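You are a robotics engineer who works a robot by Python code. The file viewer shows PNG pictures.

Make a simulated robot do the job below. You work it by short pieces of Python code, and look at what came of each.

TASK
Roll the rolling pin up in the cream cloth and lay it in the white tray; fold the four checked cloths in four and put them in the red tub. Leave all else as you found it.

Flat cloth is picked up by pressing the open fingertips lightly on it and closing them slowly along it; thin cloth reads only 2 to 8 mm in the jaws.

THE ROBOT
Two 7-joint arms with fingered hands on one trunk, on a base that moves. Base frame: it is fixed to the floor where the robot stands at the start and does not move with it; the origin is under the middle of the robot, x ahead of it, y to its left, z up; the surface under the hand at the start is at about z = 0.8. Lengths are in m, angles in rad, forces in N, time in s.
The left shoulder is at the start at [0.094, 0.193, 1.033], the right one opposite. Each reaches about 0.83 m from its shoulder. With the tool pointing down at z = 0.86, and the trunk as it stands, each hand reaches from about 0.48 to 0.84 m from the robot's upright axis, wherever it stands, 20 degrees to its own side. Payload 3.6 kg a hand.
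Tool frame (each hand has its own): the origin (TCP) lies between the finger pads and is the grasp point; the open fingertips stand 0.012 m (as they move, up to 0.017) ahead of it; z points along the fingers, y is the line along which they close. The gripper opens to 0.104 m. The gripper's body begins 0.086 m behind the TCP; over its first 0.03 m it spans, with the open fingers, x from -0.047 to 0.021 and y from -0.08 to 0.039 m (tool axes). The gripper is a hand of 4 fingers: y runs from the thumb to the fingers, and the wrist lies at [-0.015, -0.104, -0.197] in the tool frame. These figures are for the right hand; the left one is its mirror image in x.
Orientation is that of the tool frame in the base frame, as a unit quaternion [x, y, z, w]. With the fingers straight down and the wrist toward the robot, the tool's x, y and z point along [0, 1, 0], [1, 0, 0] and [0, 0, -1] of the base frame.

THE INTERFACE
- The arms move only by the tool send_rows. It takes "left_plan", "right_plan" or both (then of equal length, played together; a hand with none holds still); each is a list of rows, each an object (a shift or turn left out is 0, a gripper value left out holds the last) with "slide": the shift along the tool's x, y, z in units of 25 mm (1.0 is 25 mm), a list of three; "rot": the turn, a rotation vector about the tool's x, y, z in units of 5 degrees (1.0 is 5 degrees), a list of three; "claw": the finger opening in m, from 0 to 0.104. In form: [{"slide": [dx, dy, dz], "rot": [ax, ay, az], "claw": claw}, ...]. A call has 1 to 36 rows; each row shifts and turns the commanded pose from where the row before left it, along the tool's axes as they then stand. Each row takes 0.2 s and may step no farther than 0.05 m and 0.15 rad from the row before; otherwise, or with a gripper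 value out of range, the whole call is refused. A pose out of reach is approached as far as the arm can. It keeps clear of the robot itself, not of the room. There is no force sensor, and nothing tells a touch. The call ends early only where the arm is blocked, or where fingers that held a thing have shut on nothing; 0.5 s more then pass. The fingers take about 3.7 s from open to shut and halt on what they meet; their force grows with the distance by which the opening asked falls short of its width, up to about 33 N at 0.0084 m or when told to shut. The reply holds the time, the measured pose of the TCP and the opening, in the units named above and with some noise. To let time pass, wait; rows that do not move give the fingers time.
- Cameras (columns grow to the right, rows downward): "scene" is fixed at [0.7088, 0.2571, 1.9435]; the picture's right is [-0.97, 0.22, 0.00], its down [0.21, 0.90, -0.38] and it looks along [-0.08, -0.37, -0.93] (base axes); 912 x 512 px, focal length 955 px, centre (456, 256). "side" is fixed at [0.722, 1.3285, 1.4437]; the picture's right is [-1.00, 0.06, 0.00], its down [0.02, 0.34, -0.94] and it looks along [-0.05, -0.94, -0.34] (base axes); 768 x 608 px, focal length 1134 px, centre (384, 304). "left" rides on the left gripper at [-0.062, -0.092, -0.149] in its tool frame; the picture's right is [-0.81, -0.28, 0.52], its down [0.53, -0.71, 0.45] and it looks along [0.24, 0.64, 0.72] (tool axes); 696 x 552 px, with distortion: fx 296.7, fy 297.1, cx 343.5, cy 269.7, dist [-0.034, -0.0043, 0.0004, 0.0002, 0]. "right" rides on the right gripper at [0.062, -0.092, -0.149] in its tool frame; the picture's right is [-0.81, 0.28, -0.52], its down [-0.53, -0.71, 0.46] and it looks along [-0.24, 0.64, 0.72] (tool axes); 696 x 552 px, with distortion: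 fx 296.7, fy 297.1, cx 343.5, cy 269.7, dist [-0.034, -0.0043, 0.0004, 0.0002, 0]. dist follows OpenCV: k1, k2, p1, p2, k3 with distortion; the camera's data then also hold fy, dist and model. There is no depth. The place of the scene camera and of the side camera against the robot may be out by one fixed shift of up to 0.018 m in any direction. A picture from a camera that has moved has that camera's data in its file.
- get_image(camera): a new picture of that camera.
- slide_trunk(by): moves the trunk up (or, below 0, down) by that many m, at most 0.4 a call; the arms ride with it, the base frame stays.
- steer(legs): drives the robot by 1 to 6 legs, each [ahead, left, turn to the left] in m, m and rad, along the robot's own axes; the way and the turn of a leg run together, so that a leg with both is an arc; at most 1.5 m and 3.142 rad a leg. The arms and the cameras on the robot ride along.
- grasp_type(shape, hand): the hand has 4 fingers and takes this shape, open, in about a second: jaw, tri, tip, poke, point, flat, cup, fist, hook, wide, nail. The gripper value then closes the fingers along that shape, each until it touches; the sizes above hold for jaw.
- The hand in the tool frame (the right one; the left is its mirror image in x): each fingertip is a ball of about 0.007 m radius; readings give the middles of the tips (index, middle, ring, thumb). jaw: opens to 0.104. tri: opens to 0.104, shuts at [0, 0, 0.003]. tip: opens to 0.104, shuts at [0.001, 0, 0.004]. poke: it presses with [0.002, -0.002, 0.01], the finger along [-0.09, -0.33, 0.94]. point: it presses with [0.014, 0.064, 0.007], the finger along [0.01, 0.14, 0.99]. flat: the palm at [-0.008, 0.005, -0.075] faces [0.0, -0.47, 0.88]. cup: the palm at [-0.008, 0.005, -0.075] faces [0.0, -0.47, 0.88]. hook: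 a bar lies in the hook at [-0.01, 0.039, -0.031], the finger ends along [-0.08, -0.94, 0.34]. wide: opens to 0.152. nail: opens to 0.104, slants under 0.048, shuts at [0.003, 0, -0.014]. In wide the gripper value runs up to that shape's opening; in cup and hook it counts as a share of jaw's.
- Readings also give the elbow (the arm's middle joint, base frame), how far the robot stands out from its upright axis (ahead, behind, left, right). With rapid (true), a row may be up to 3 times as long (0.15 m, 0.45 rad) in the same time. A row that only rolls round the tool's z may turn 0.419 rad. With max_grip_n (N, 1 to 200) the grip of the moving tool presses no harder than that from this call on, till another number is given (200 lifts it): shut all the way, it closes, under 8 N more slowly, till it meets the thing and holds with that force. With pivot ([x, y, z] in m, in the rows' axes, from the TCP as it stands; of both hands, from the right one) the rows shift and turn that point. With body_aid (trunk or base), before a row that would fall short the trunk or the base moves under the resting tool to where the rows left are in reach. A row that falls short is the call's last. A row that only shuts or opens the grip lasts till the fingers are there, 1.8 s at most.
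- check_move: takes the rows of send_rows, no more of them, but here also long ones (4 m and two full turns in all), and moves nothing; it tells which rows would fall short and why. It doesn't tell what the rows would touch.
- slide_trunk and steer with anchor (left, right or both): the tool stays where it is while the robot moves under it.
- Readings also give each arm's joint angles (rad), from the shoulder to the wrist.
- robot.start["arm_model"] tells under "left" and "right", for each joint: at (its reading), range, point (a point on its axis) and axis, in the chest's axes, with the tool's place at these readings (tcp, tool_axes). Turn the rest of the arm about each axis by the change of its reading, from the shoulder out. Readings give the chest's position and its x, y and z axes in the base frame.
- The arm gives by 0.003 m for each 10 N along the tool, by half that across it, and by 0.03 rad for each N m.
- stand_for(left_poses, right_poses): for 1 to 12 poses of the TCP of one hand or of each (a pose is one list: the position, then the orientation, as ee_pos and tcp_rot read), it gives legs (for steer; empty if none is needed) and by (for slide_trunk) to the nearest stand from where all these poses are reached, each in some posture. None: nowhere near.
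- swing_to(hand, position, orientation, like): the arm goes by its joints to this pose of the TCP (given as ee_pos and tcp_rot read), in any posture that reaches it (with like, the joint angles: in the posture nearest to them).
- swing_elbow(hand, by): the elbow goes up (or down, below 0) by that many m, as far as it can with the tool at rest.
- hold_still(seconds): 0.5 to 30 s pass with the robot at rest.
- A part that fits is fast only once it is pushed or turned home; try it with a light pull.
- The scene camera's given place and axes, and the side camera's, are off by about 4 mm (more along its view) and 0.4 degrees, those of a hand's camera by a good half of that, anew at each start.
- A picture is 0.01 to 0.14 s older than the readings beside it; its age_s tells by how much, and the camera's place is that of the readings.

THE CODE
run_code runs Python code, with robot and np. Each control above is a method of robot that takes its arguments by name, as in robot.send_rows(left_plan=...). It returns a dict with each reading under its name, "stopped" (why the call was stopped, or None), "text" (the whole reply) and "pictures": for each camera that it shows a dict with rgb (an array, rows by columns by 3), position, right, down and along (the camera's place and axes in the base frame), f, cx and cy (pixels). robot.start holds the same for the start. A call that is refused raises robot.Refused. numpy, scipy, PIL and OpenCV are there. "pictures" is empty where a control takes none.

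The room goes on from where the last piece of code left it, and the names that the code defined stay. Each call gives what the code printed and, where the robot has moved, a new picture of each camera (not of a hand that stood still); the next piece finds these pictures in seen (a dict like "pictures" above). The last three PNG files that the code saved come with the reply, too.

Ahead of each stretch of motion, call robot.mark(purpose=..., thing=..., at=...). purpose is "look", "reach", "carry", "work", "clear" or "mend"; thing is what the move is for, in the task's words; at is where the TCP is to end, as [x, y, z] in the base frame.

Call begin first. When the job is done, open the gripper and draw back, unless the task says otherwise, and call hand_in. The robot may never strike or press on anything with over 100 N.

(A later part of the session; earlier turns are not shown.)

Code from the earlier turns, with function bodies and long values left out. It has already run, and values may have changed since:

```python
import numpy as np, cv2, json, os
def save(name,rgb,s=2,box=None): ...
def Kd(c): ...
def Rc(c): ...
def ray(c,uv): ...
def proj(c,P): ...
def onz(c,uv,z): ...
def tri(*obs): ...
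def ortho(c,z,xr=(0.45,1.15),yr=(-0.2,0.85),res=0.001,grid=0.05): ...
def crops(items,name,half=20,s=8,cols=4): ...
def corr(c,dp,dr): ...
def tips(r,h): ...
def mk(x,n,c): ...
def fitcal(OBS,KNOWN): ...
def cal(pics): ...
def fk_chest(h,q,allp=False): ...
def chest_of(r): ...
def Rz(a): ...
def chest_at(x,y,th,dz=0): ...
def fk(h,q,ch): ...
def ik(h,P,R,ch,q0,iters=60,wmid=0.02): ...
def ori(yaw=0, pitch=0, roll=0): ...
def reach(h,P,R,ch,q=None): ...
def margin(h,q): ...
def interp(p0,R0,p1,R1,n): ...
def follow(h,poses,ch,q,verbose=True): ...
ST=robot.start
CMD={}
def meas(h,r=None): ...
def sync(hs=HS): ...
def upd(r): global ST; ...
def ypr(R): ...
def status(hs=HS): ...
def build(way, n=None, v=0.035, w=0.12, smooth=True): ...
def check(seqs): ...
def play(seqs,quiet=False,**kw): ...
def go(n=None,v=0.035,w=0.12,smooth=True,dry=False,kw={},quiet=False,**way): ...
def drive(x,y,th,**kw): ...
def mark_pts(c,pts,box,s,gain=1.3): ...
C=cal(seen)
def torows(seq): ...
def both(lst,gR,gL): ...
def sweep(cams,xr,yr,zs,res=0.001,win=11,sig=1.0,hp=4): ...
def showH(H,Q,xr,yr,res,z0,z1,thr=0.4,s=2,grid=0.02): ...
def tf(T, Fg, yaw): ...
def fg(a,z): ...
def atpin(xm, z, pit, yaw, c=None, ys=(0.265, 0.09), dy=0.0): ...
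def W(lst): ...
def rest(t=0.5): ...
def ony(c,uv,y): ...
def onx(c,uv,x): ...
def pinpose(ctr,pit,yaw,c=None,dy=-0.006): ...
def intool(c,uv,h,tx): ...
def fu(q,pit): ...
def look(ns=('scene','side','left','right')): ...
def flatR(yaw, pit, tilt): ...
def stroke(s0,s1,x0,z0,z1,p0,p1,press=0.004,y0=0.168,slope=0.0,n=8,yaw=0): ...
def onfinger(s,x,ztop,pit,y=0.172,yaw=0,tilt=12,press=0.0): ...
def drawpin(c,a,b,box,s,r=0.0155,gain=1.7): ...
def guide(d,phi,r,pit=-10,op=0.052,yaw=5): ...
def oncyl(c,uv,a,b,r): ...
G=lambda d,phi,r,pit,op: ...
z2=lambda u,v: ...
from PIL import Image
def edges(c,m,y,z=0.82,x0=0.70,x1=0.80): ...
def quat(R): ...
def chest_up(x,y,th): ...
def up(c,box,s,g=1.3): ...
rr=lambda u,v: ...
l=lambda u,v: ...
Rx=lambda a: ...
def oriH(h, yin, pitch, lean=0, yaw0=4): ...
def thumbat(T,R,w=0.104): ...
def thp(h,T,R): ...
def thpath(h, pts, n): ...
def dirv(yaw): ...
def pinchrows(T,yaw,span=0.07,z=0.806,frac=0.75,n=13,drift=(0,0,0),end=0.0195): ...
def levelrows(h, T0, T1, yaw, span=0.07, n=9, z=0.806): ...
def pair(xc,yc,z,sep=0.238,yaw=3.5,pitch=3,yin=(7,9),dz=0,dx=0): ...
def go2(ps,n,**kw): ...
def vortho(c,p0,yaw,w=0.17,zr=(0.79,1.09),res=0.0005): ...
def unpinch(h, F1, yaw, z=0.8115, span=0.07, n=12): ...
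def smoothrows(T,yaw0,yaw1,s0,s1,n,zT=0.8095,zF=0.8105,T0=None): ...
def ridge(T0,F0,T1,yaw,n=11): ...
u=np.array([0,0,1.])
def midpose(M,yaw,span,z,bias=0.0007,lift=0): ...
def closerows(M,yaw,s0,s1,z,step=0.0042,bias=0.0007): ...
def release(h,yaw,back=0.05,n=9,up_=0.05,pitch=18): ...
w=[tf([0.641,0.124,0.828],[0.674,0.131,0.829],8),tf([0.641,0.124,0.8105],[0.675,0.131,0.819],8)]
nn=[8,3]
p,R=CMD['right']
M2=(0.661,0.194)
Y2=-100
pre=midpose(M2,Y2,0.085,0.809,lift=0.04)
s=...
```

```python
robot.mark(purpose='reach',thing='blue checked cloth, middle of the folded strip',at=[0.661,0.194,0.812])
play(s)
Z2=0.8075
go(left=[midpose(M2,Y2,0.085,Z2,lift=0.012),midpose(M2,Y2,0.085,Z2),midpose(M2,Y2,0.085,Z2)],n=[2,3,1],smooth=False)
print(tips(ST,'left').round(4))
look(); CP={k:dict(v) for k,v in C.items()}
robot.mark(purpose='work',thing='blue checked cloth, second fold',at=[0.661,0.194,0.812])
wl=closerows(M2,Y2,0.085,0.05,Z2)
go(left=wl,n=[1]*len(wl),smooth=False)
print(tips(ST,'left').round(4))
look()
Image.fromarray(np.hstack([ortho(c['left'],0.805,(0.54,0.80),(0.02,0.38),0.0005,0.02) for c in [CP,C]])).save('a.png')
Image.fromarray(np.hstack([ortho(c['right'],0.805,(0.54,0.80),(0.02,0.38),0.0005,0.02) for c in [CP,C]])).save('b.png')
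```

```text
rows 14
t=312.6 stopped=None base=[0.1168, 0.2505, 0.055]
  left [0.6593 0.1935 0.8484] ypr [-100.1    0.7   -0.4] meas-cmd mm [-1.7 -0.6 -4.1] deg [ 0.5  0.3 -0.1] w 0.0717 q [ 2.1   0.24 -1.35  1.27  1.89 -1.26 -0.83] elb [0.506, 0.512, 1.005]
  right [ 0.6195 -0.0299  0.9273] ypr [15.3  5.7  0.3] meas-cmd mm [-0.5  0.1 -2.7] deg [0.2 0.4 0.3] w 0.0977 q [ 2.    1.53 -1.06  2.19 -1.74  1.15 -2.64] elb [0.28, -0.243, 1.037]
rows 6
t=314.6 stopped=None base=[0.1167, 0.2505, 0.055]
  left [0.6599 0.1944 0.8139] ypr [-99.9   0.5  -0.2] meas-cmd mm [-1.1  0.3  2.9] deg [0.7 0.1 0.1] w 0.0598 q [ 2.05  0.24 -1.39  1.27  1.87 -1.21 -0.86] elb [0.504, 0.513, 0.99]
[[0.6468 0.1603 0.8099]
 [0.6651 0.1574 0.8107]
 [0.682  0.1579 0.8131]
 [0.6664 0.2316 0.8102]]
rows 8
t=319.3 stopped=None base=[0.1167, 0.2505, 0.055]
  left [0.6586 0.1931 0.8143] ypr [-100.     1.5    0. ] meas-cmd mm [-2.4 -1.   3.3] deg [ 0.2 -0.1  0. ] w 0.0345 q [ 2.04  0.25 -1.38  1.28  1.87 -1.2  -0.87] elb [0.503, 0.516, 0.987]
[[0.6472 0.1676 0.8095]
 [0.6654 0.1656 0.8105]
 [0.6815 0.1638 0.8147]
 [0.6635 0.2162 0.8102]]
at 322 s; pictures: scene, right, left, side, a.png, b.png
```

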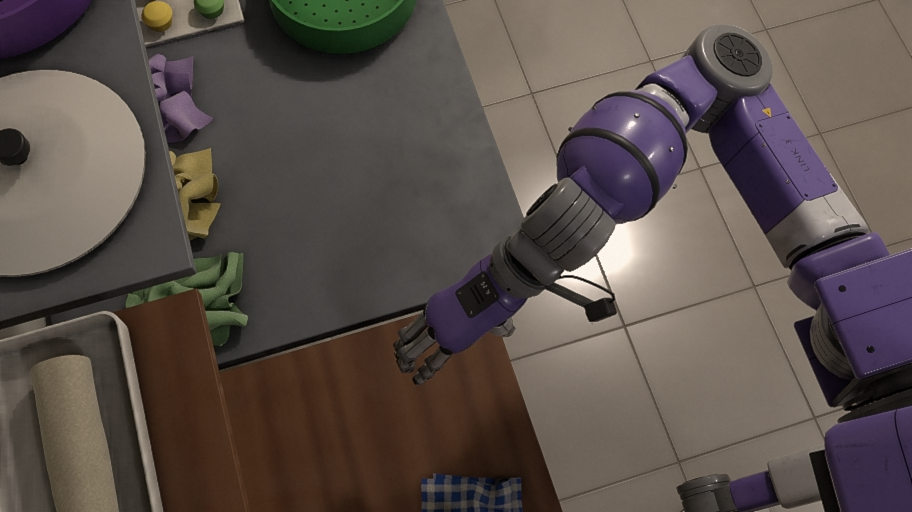

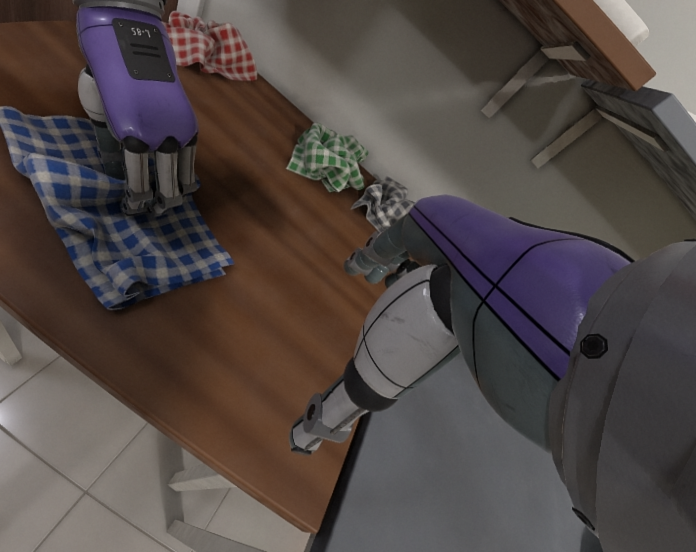

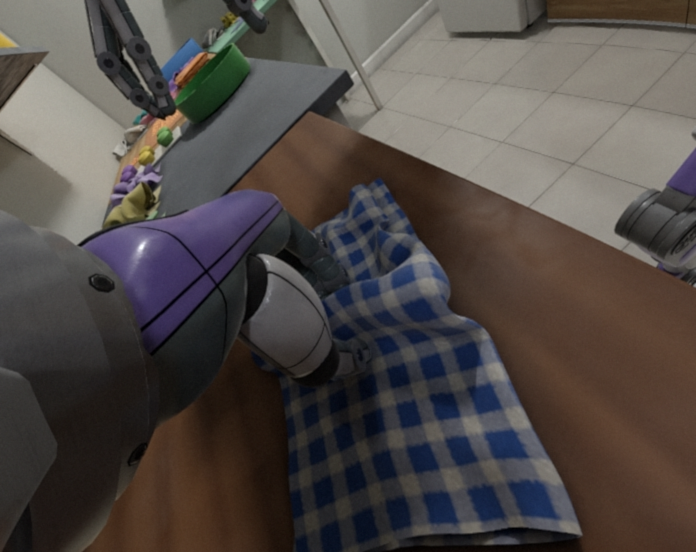

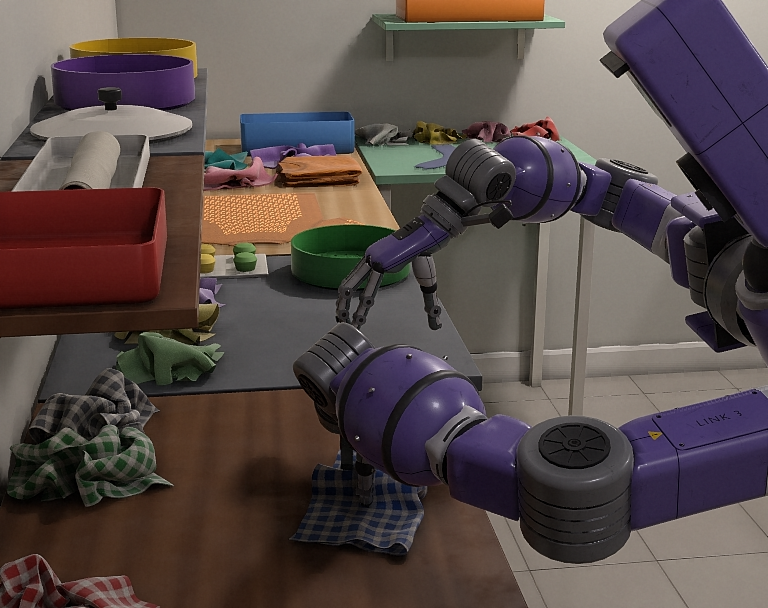

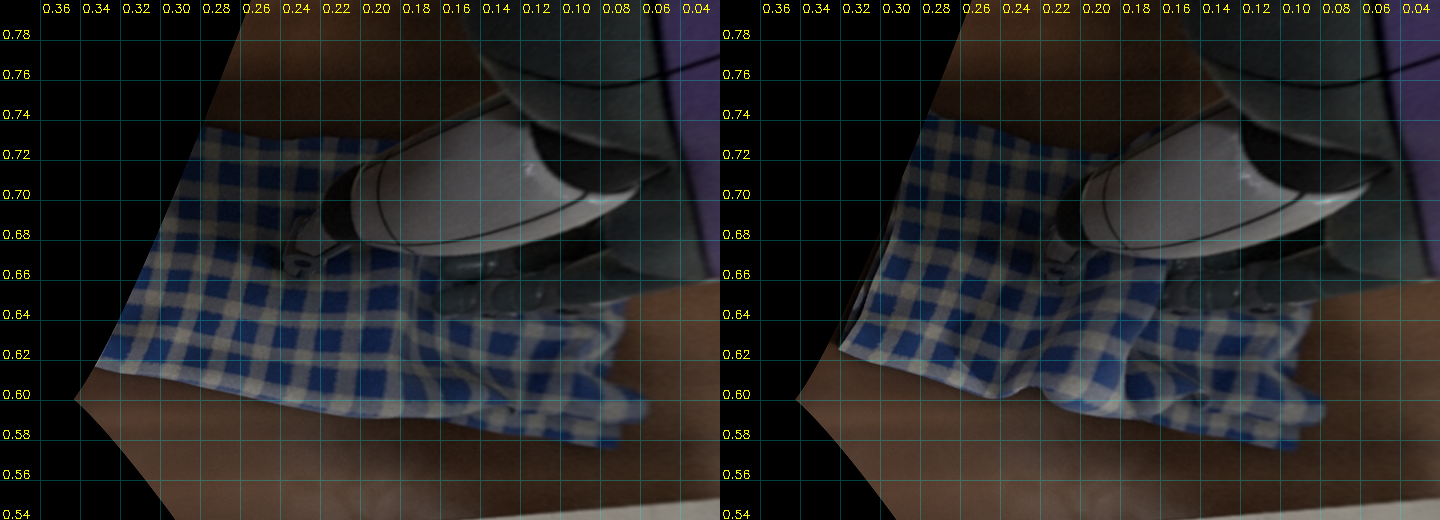

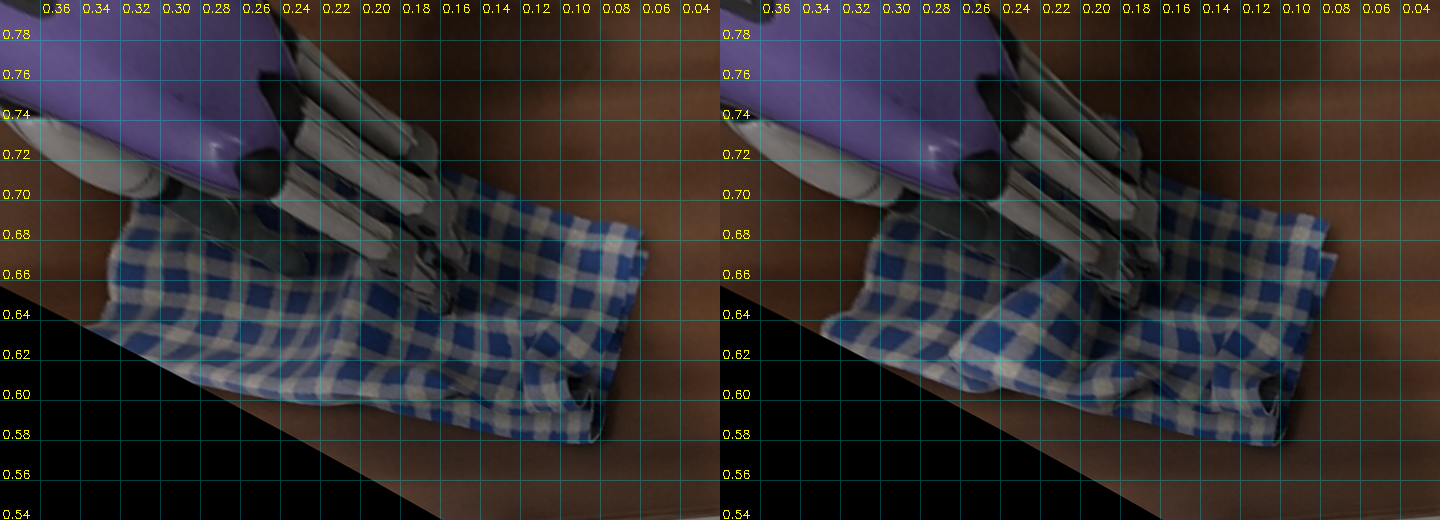

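```python
wl=closerows(M2,Y2,0.05,0.024,Z2)
go(left=wl,n=[1]*len(wl),smooth=False); print(ST['left_fingertips'])
p,R=CMD['left']
go(left=[(p+u*0.002,R,0.0),(p+u*0.003,R,0.0),(p+u*0.003,R,0.0)],n=[1,1,1],kw=dict(max_grip_n=12)); print(ST['left_fingertips'])
go(left=[(p+u*0.015,R),(p+u*0.055,R)],n=[2,3]); print(ST['left_fingertips'])
look()
Image.fromarray(up(C['left'],(230,160,600,552),3,1.5)).save('a.png')
Image.fromarray(up(C['right'],(0,40,300,340),4,1.4)).save('b.png')
Image.fromarray(up(C['side'],(260,400,480,580),5,1.5)).save('c.png')
```

```text
rows 6
t=325.4 stopped=None base=[0.1168, 0.2505, 0.055]
  left [0.6595 0.1935 0.8125] ypr [-100.     2.9    0. ] meas-cmd mm [-1.5 -0.7  1.5] deg [ 0.1 -0.   0. ] w 0.0106 q [ 2.02  0.26 -1.37  1.28  1.88 -1.19 -0.88] elb [0.502, 0.518, 0.983]
[[-0.0033, 0.0108, 0.0041], [0.0108, 0.0106, 0.003], [0.0283, 0.0079, 0.0008], [0.0, -0.0026, -0.0011]]
rows 3
t=326.6 stopped=None base=[0.1167, 0.2505, 0.055]
  left [0.6594 0.1938 0.8133] ypr [-99.9   2.7  -0.1] meas-cmd mm [-1.6 -0.4 -0.7] deg [0.3 0.1 0.1] w 0.0081 q [ 2.03  0.26 -1.37  1.28  1.88 -1.2  -0.88] elb [0.502, 0.518, 0.984]
[[-0.0053, 0.0112, 0.0038], [0.0103, 0.0092, 0.0031], [0.0281, 0.0077, 0.0006], [-0.0011, -0.0051, 0.0011]]
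rows 5
t=328.5 stopped=None base=[0.1167, 0.2505, 0.055]
  left [0.6593 0.1941 0.8625] ypr [-100.     2.6   -0.4] meas-cmd mm [-1.7 -0.1 -3.5] deg [0.5 0.3 0. ] w 0.0079 q [ 2.1   0.25 -1.32  1.28  1.91 -1.27 -0.83] elb [0.505, 0.516, 1.007]
[[-0.0053, 0.0112, 0.0038], [0.0097, 0.0082, 0.0043], [0.0281, 0.0051, 0.0005], [-0.0011, -0.0051, 0.0011]]
at 331 s; pictures: scene, left, side, a.png, b.png, c.png
```

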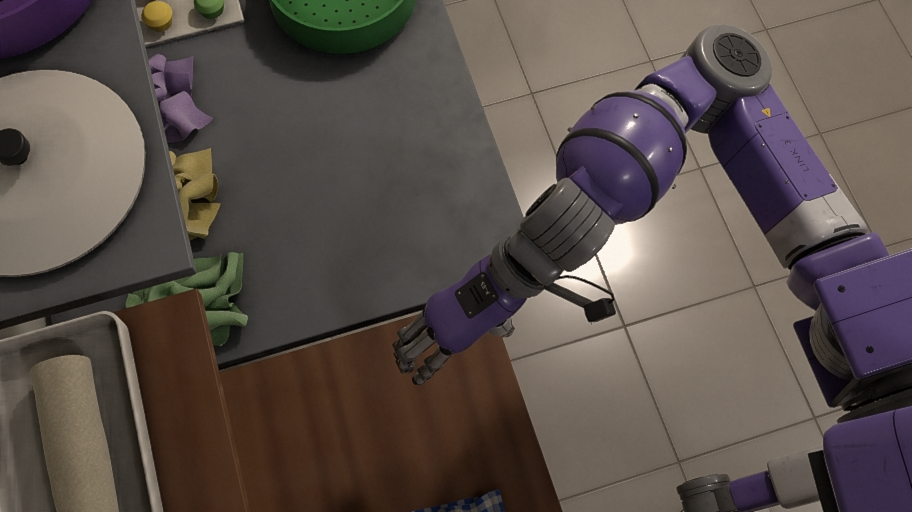

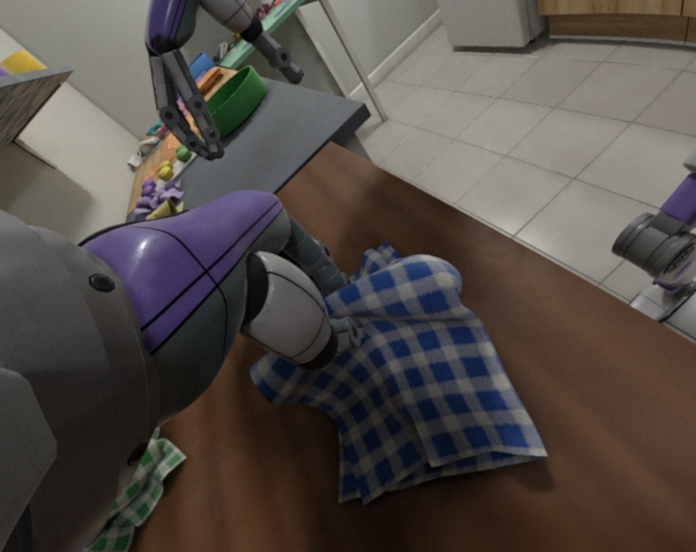

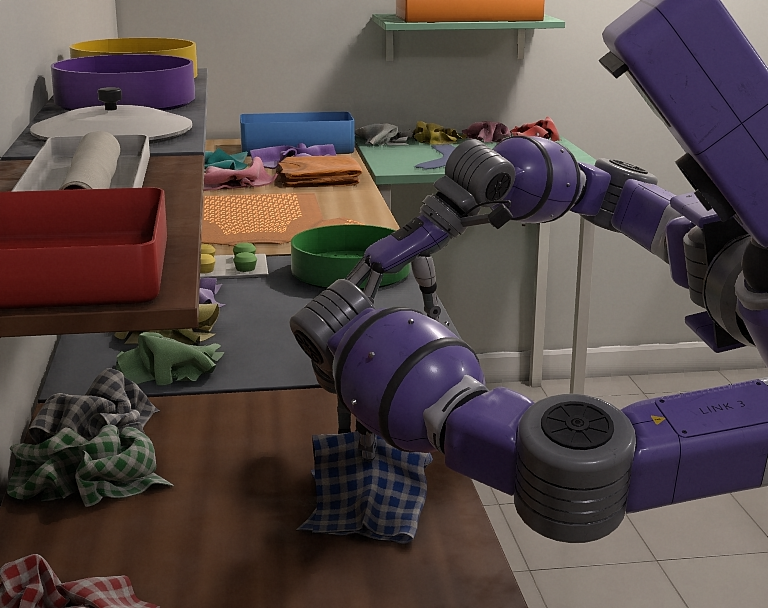

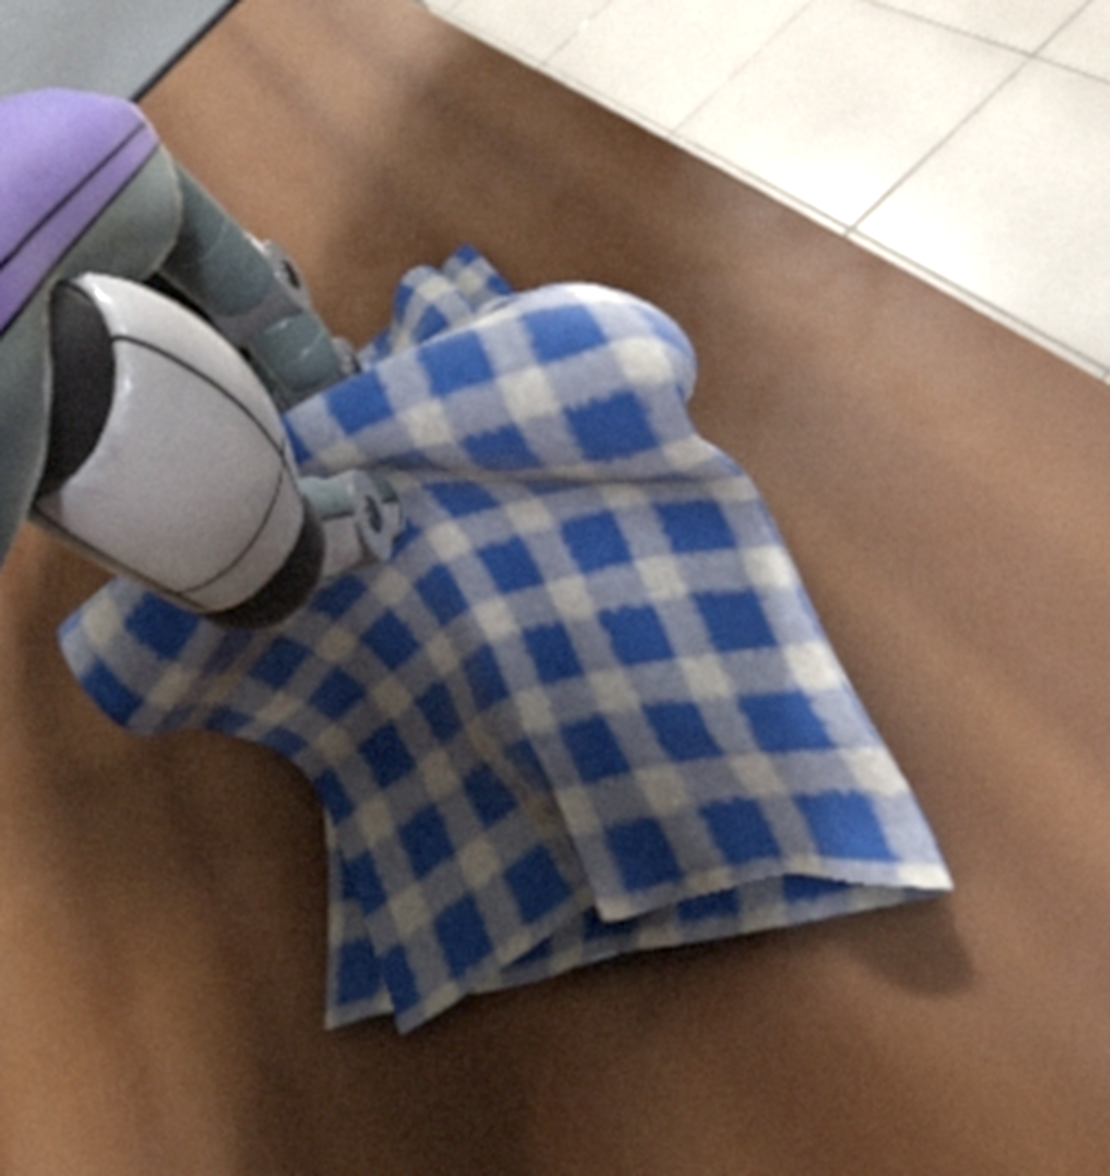

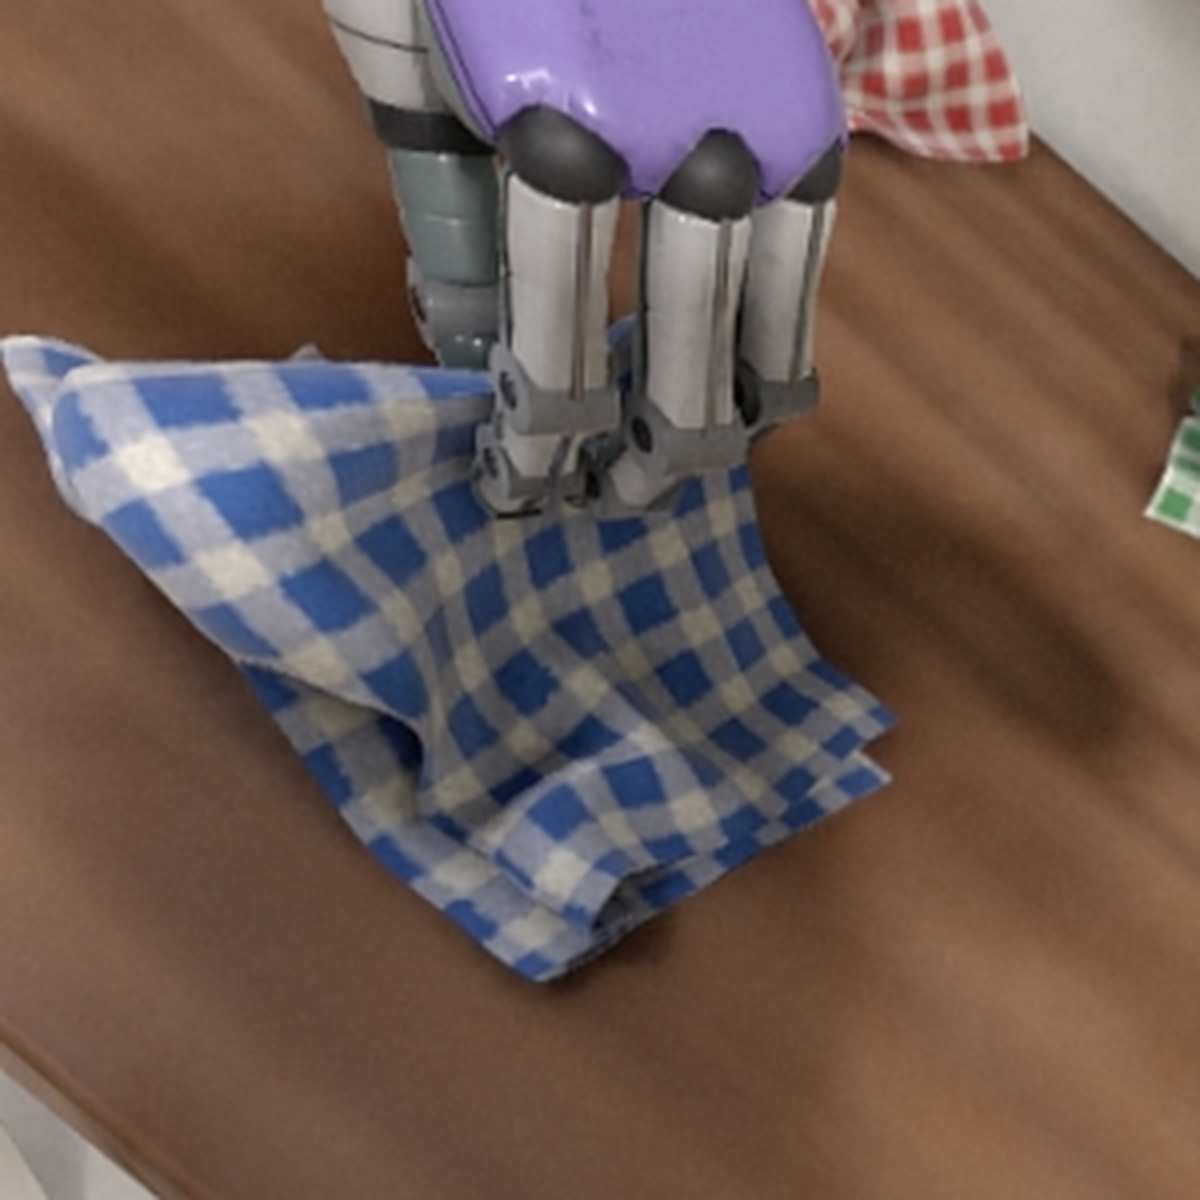

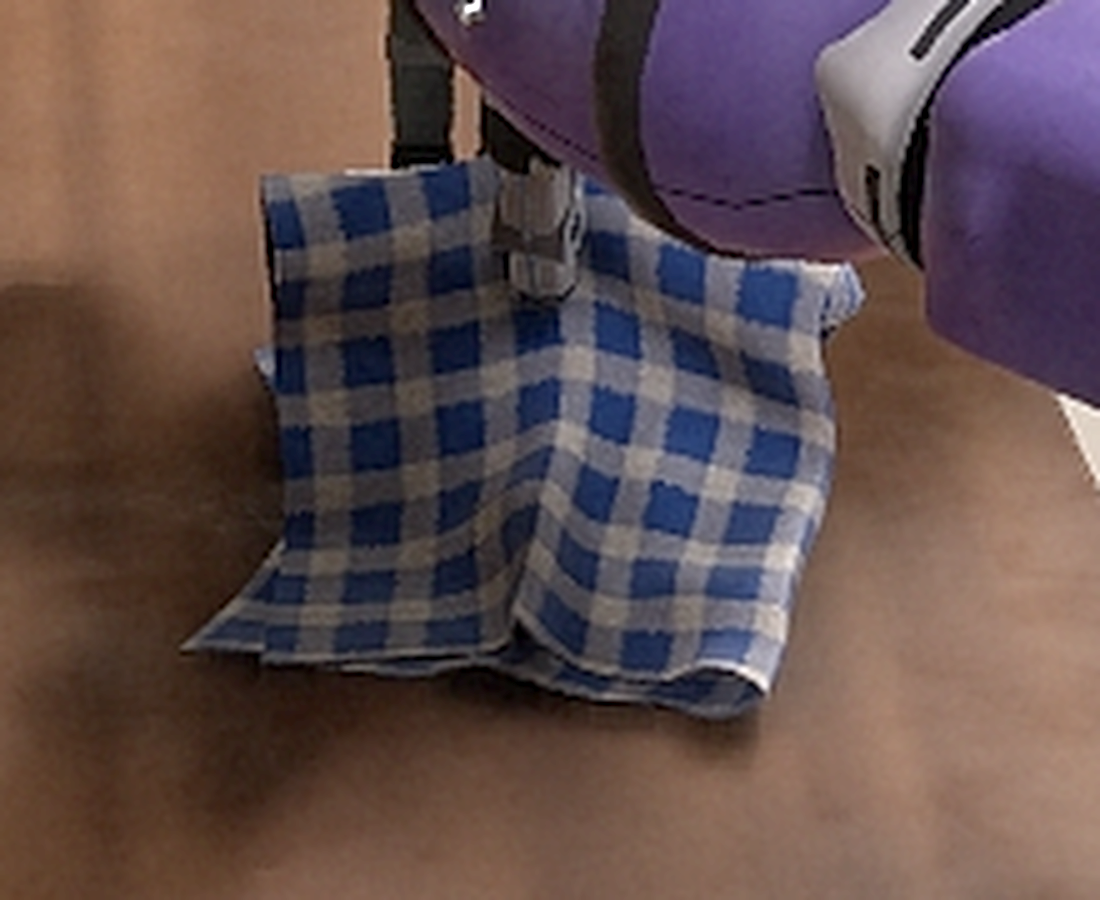

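```python
robot.mark(purpose='carry',thing='blue checked cloth',at=[0.91,0.39,1.165])
s=go(left=[((0.661,0.198,0.93),ori(-100,3)),((0.675,0.27,0.985),ori(-60,5)),((0.70,0.37,1.03),ori(3,8))],n=[4,6,9],dry=True);play(s)
print(ST['left_fingertips'])
look()
Image.fromarray(up(C['left'],(230,200,560,520),3,1.5)).save('a.png')
Image.fromarray(up(C['side'],(240,330,420,540),5,1.5)).save('c.png')
```

```text
rows 20 every row is in reach
left fingertips at the last pose, as now bent (base frame): [[0.711, 0.364, 1.025], [0.708, 0.379, 1.024], [0.704, 0.397, 1.028], [0.695, 0.368, 1.025]]
rows 20
t=336.9 stopped=None base=[0.1167, 0.2505, 0.055]
  left [0.6991 0.3694 1.0272] ypr [2.9 7.6 0.6] meas-cmd mm [-0.9 -0.6 -2.8] deg [ 0.6  0.4 -0. ] w 0.0077 q [ 2.62  0.63 -1.53  1.82  1.24 -1.48  1.18] elb [0.435, 0.624, 1.143]
[[-0.0053, 0.0112, 0.0038], [0.0097, 0.0082, 0.0043], [0.0281, 0.0051, 0.0005], [-0.0011, -0.0051, 0.0011]]
at 340 s; pictures: scene, left, side, a.png, c.png
```

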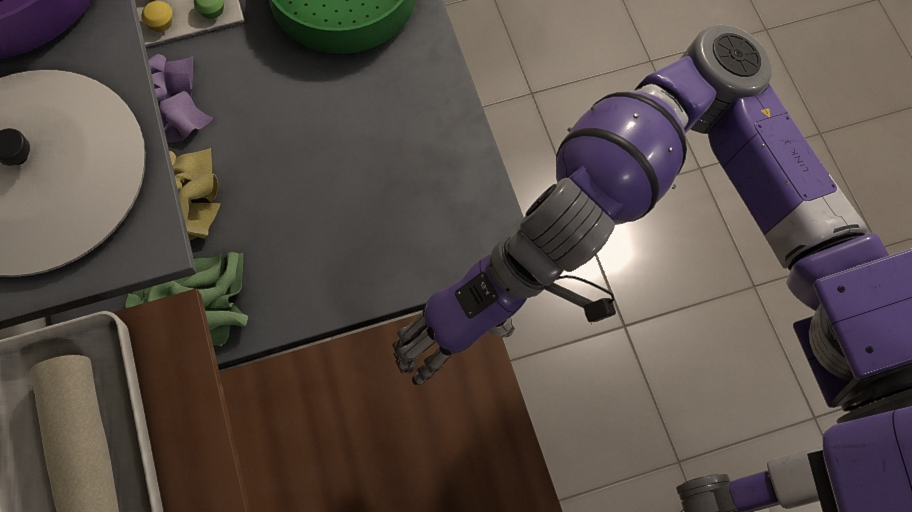

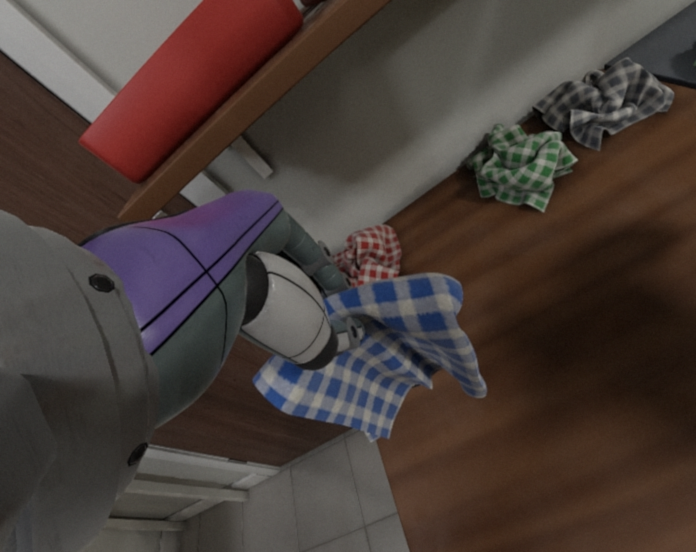

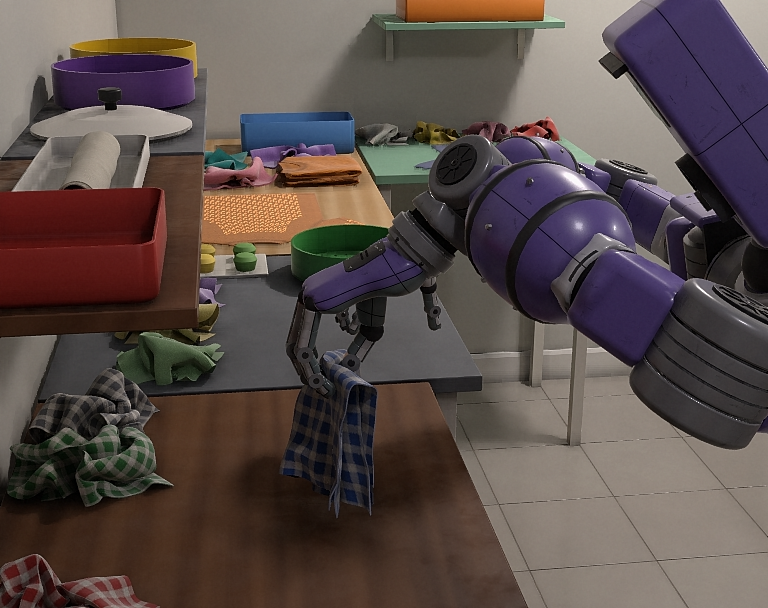

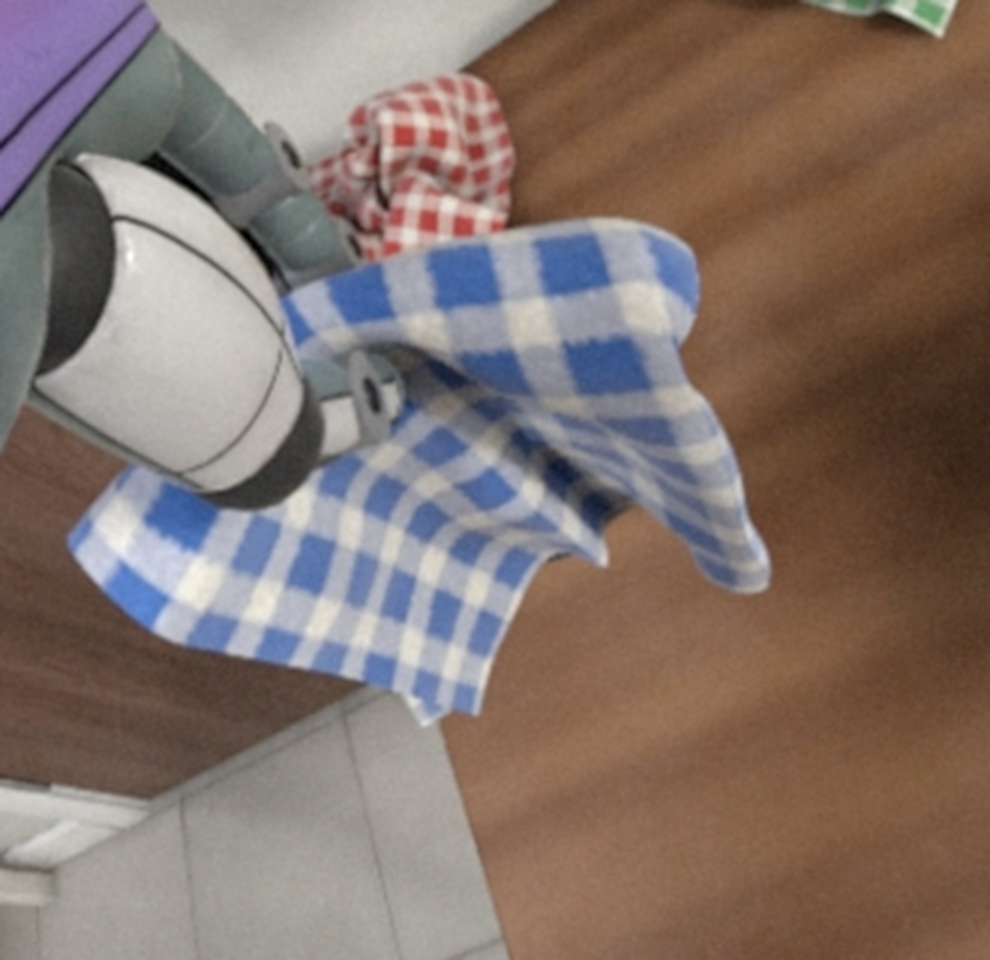

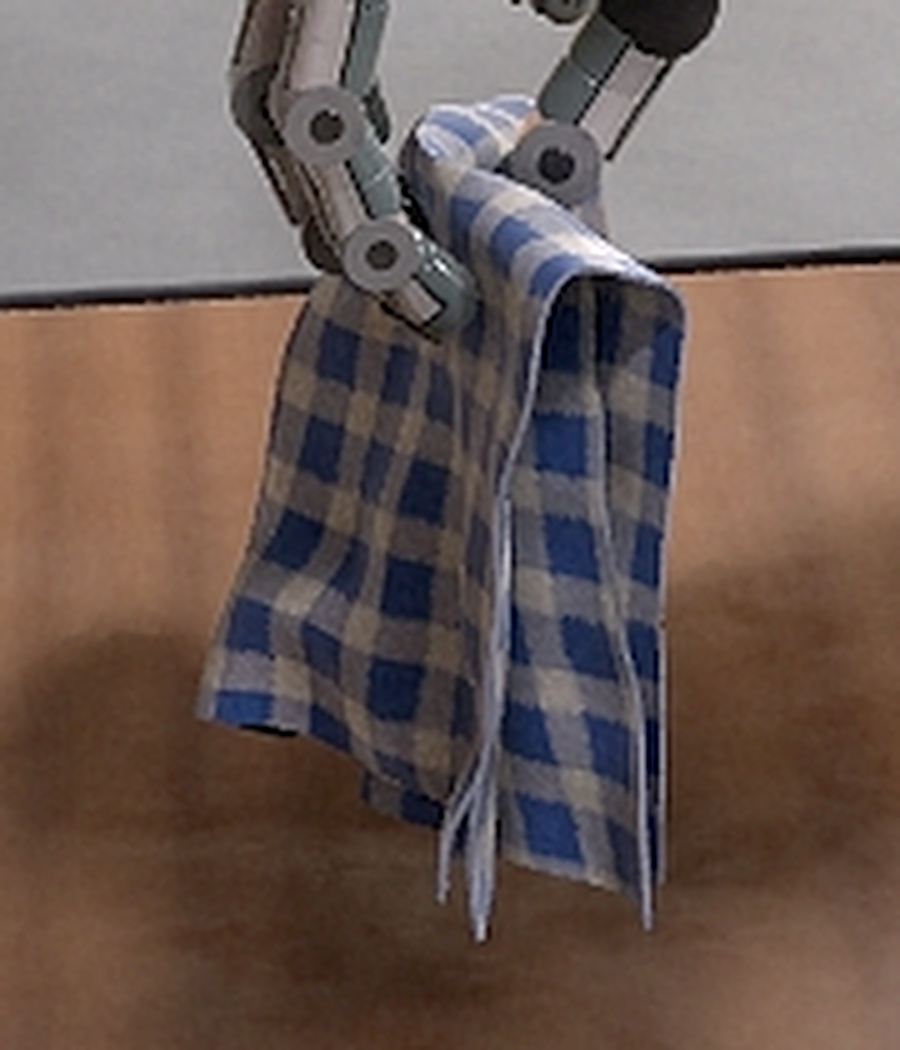

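```python
qL=np.array(ST['left_joint angles'])
for base in [(0.20,0.25,0.06),(0.22,0.25,0.06)]:
    print(base);follow('left',[((0.80,0.39,1.335),ori(4,22)),((0.965,0.393,1.29),ori(4,32)),((0.95,0.392,1.235),ori(4,28)),((0.91,0.39,1.165),ori(4,8)),((0.90,0.39,1.25),ori(4,5))],chest_up(*base),qL)
go(left=[((0.70,0.39,1.07),ori(4,22))],n=[3])
r=upd(robot.slide_trunk(by=0.26)); sync(); status()
```

```text
(0.2, 0.25, 0.06)
  left [0.8   0.39  1.335] err=0.000 worst=0.000 q=[ 2.1   0.6  -1.48  1.6   0.98 -1.31  1.06] min margin 0.70@6 elbow=[0.46 0.61 1.39]
  left [0.965 0.393 1.29 ] err=0.000 worst=0.000 q=[ 1.87  0.24 -1.37  0.81  0.72 -0.83  0.81] min margin 0.64@2 elbow=[0.51 0.51 1.34]
  left [0.95  0.392 1.235] err=0.000 worst=0.000 q=[ 1.75  0.29 -1.28  0.94  0.63 -0.9   0.83] min margin 0.69@2 elbow=[0.51 0.52 1.3 ]
  left [0.91  0.39  1.165] err=0.000 worst=0.000 q=[ 1.71  0.23 -1.22  0.82  0.87 -1.12  0.62] min margin 0.63@2 elbow=[0.52 0.5  1.29]
  left [0.9  0.39 1.25] err=0.000 worst=0.000 q=[ 1.89  0.15 -1.19  0.64  0.99 -1.25  0.48] min margin 0.55@2 elbow=[0.52 0.48 1.35]
(0.22, 0.25, 0.06)
  left [0.8   0.39  1.335] err=0.000 worst=0.000 q=[ 2.13  0.64 -1.49  1.69  0.99 -1.34  1.11] min margin 0.67@6 elbow=[0.47 0.62 1.4 ]
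  left [0.965 0.393 1.29 ] err=0.000 worst=0.000 q=[ 1.86  0.33 -1.39  1.    0.68 -0.91  0.9 ] min margin 0.73@2 elbow=[0.53 0.53 1.34]
  left [0.95  0.392 1.235] err=0.000 worst=0.000 q=[ 1.74  0.36 -1.3   1.1   0.61 -0.97  0.91] min margin 0.76@2 elbow=[0.52 0.54 1.3 ]
  left [0.91  0.39  1.165] err=0.000 worst=0.000 q=[ 1.7   0.32 -1.25  1.01  0.86 -1.17  0.71] min margin 0.72@2 elbow=[0.53 0.53 1.29]
  left [0.9  0.39 1.25] err=0.000 worst=0.000 q=[ 1.88  0.26 -1.24  0.87  1.01 -1.31  0.6 ] min margin 0.66@2 elbow=[0.53 0.51 1.34]
rows 3
t=342.6 stopped=None base=[0.1168, 0.2505, 0.055]
  left [0.6998 0.3887 1.0674] ypr [ 3.5 21.6  0.6] meas-cmd mm [-0.2 -1.3 -2.6] deg [ 0.5  0.4 -0.3] w 0.0077 q [ 2.64  0.73 -1.48  1.97  1.04 -1.47  1.25] elb [0.417, 0.648, 1.14]
t=346.9 stopped=None base=[0.1168, 0.2505, 0.055]
  left [0.7008 0.3892 1.325 ] ypr [ 3.9 21.6  0.4] meas-cmd mm [0. 0. 0.] deg [0. 0. 0.] w 0.0077 q [ 1.73  0.51 -0.96  1.68  0.7  -1.6   0.87] elb [0.4, 0.592, 1.308]
  right [ 0.6203 -0.0291  1.1855] ypr [15.3  5.6  0.4] meas-cmd mm [0. 0. 0.] deg [0. 0. 0.] w 0.0977 q [ 1.29  1.24 -0.76  1.92 -1.87  1.27 -2.74] elb [0.279, -0.221, 1.263]
at 347 s; pictures: scene, right, left, side
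```

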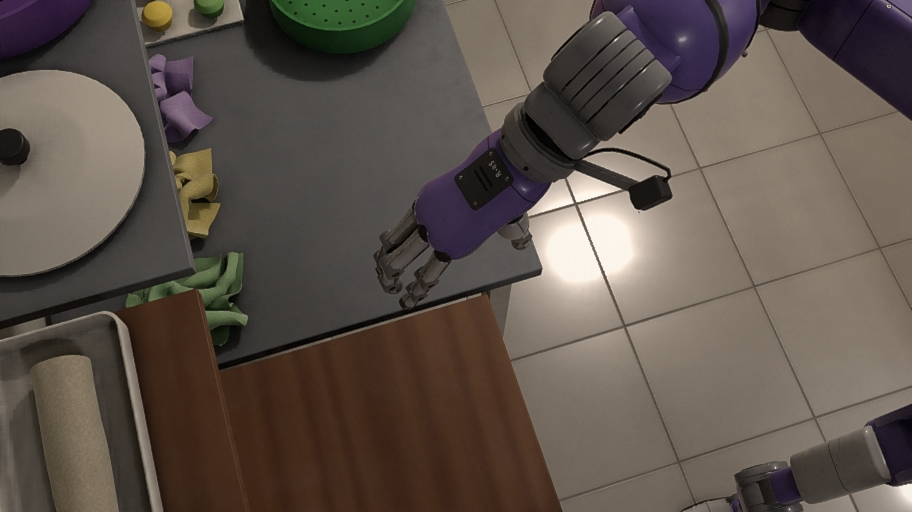

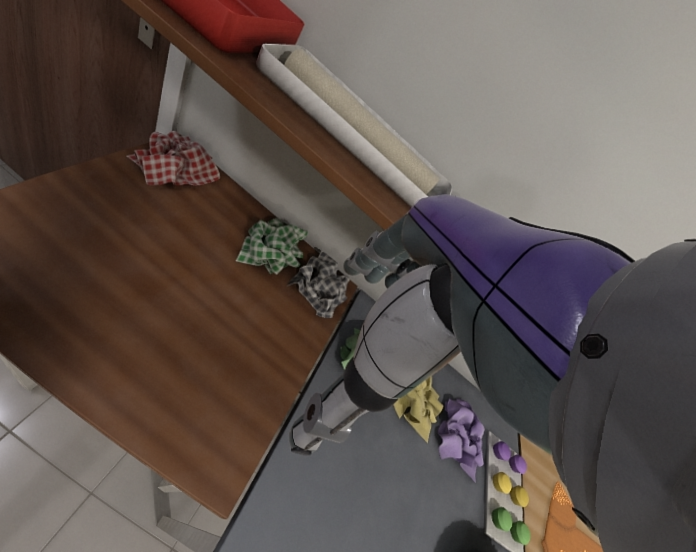

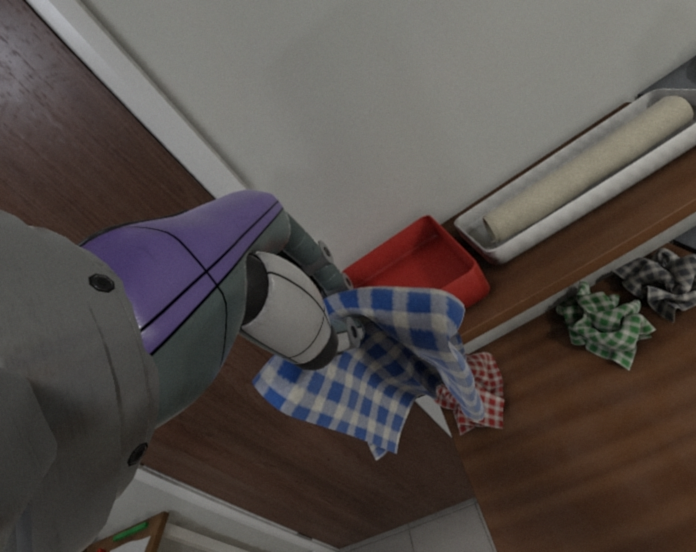

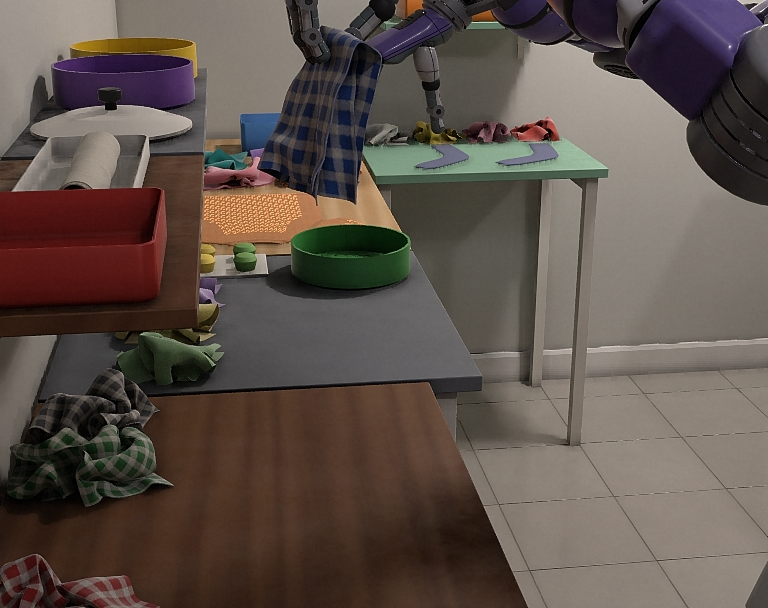

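```python
look();L,S=C['left'],C['side']
p=meas('left')[0]
for nm,a,b in [('thumb-side open corner',(379,458),(356,203)),('ridge open end',(253,380),(378,58)),('ridge crease end',(464,305),(345,30))]:
    q,e=tri((L,a),(S,b));print(nm,(q-p).round(3),e.round(4))
print([ (onx(L,(482,424),x)-p).round(3) for x in (0.69,0.71,0.73)])
drive(0.215,0.245,0.06)
s=go(left=[((0.88,0.392,1.33),ori(4,27)),((0.945,0.396,1.305),ori(4,32))],n=[4,4],dry=True)
```

```text
thumb-side open corner [-0.022  0.05  -0.112] [0.0002 0.0002]
ridge open end [-0.033  0.056  0.012] [0.0091 0.0091]
ridge crease end [-0.023 -0.068  0.007] [0.0089 0.0089]
[array([-0.011, -0.03 , -0.138]), array([ 0.009, -0.023, -0.176]), array([ 0.029, -0.017, -0.214])]
t=353.3 stopped=None base=[0.2164, 0.2448, 0.065]
  left [0.7936 0.3862 1.328 ] ypr [ 4.2 21.8  0.4] meas-cmd mm [0. 0. 0.] deg [0. 0. 0.] w 0.0077 q [ 1.74  0.51 -0.96  1.68  0.7  -1.6   0.87] elb [0.494, 0.588, 1.309]
  right [ 0.7155 -0.0324  1.1883] ypr [15.6  5.9  0.3] meas-cmd mm [0. 0. 0.] deg [0. 0. 0.] w 0.0977 q [ 1.29  1.24 -0.76  1.92 -1.87  1.27 -2.74] elb [0.376, -0.226, 1.263]
rows 8 every row is in reach
left fingertips at the last pose, as now bent (base frame): [[0.958, 0.391, 1.307], [0.955, 0.407, 1.306], [0.949, 0.424, 1.308], [0.942, 0.395, 1.301]]
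at 354 s; pictures: scene, right, left, side
```

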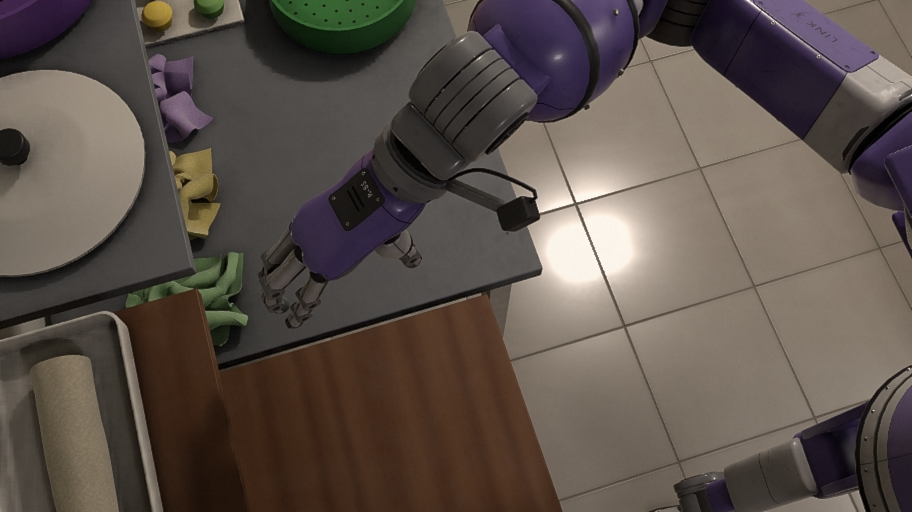

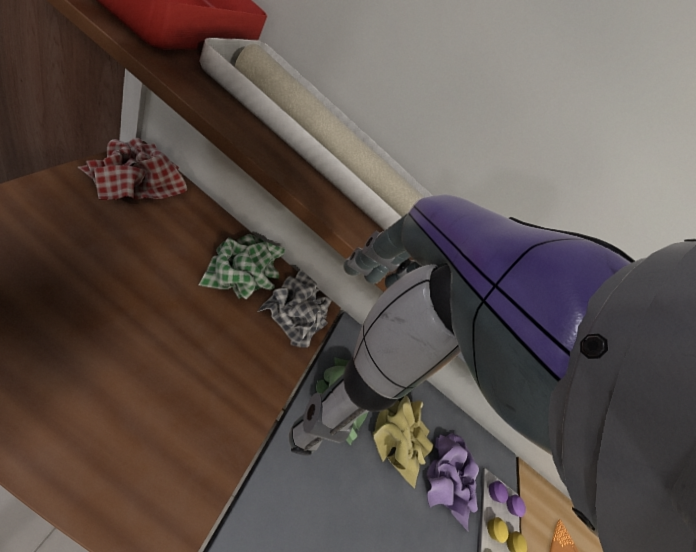

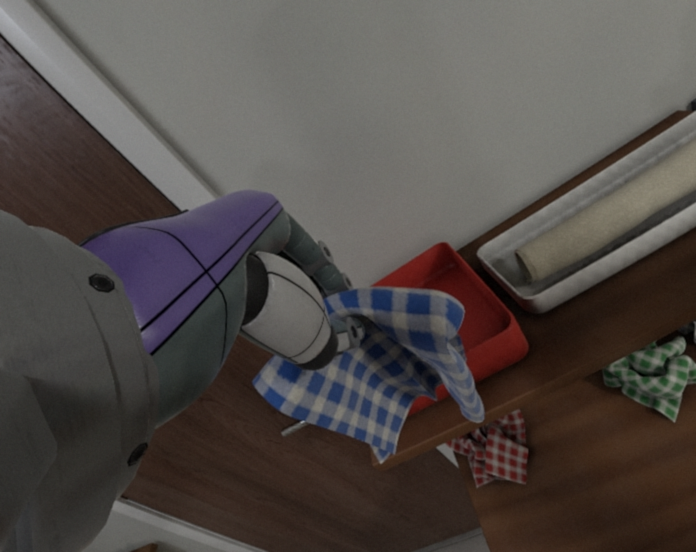

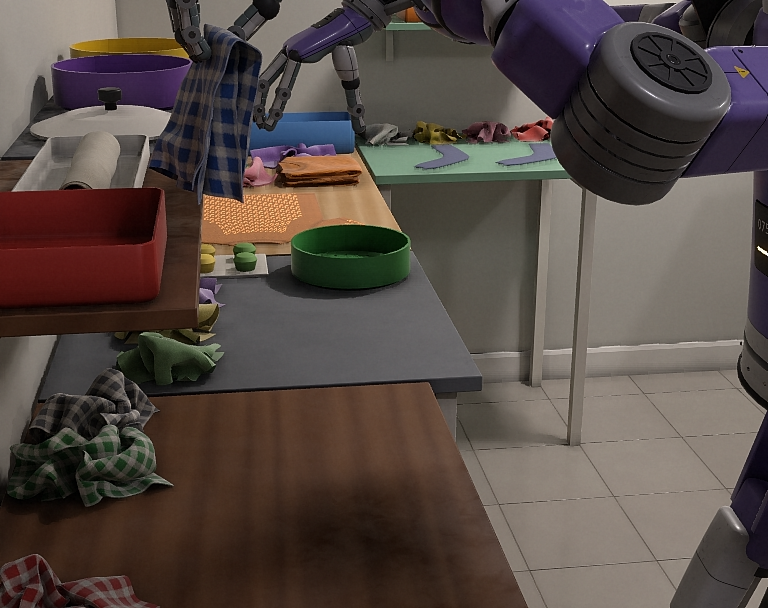

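```python
status()
```

```text
t=353.3 stopped=None base=[0.2164, 0.2448, 0.065]
  left [0.7936 0.3862 1.328 ] ypr [ 4.2 21.8  0.4] meas-cmd mm [0. 0. 0.] deg [0. 0. 0.] w 0.0077 q [ 1.74  0.51 -0.96  1.68  0.7  -1.6   0.87] elb [0.494, 0.588, 1.309]
  right [ 0.7155 -0.0324  1.1883] ypr [15.6  5.9  0.3] meas-cmd mm [0. 0. 0.] deg [0. 0. 0.] w 0.0977 q [ 1.29  1.24 -0.76  1.92 -1.87  1.27 -2.74] elb [0.376, -0.226, 1.263]
at 354 s; pictures: none, as the robot has not moved
```

```python
look()
save('/tmp/a.png',C['side']['rgb'],1.5)
save('/tmp/b.png',C['left']['rgb'],1.5)
save('/tmp/c.png',C['scene']['rgb'],1.3)
print(len(s['left']), [np.round(x[0],3) for x in s['left']])
```

```text
9 [array([0.794, 0.386, 1.328]), array([0.817, 0.388, 1.329]), array([0.84 , 0.389, 1.33 ]), array([0.861, 0.391, 1.33 ]), array([0.88 , 0.392, 1.33 ]), array([0.898, 0.393, 1.328]), array([0.915, 0.394, 1.322]), array([0.931, 0.395, 1.314]), array([0.945, 0.396, 1.305])]
at 358 s; pictures: a.png, b.png, c.png
```

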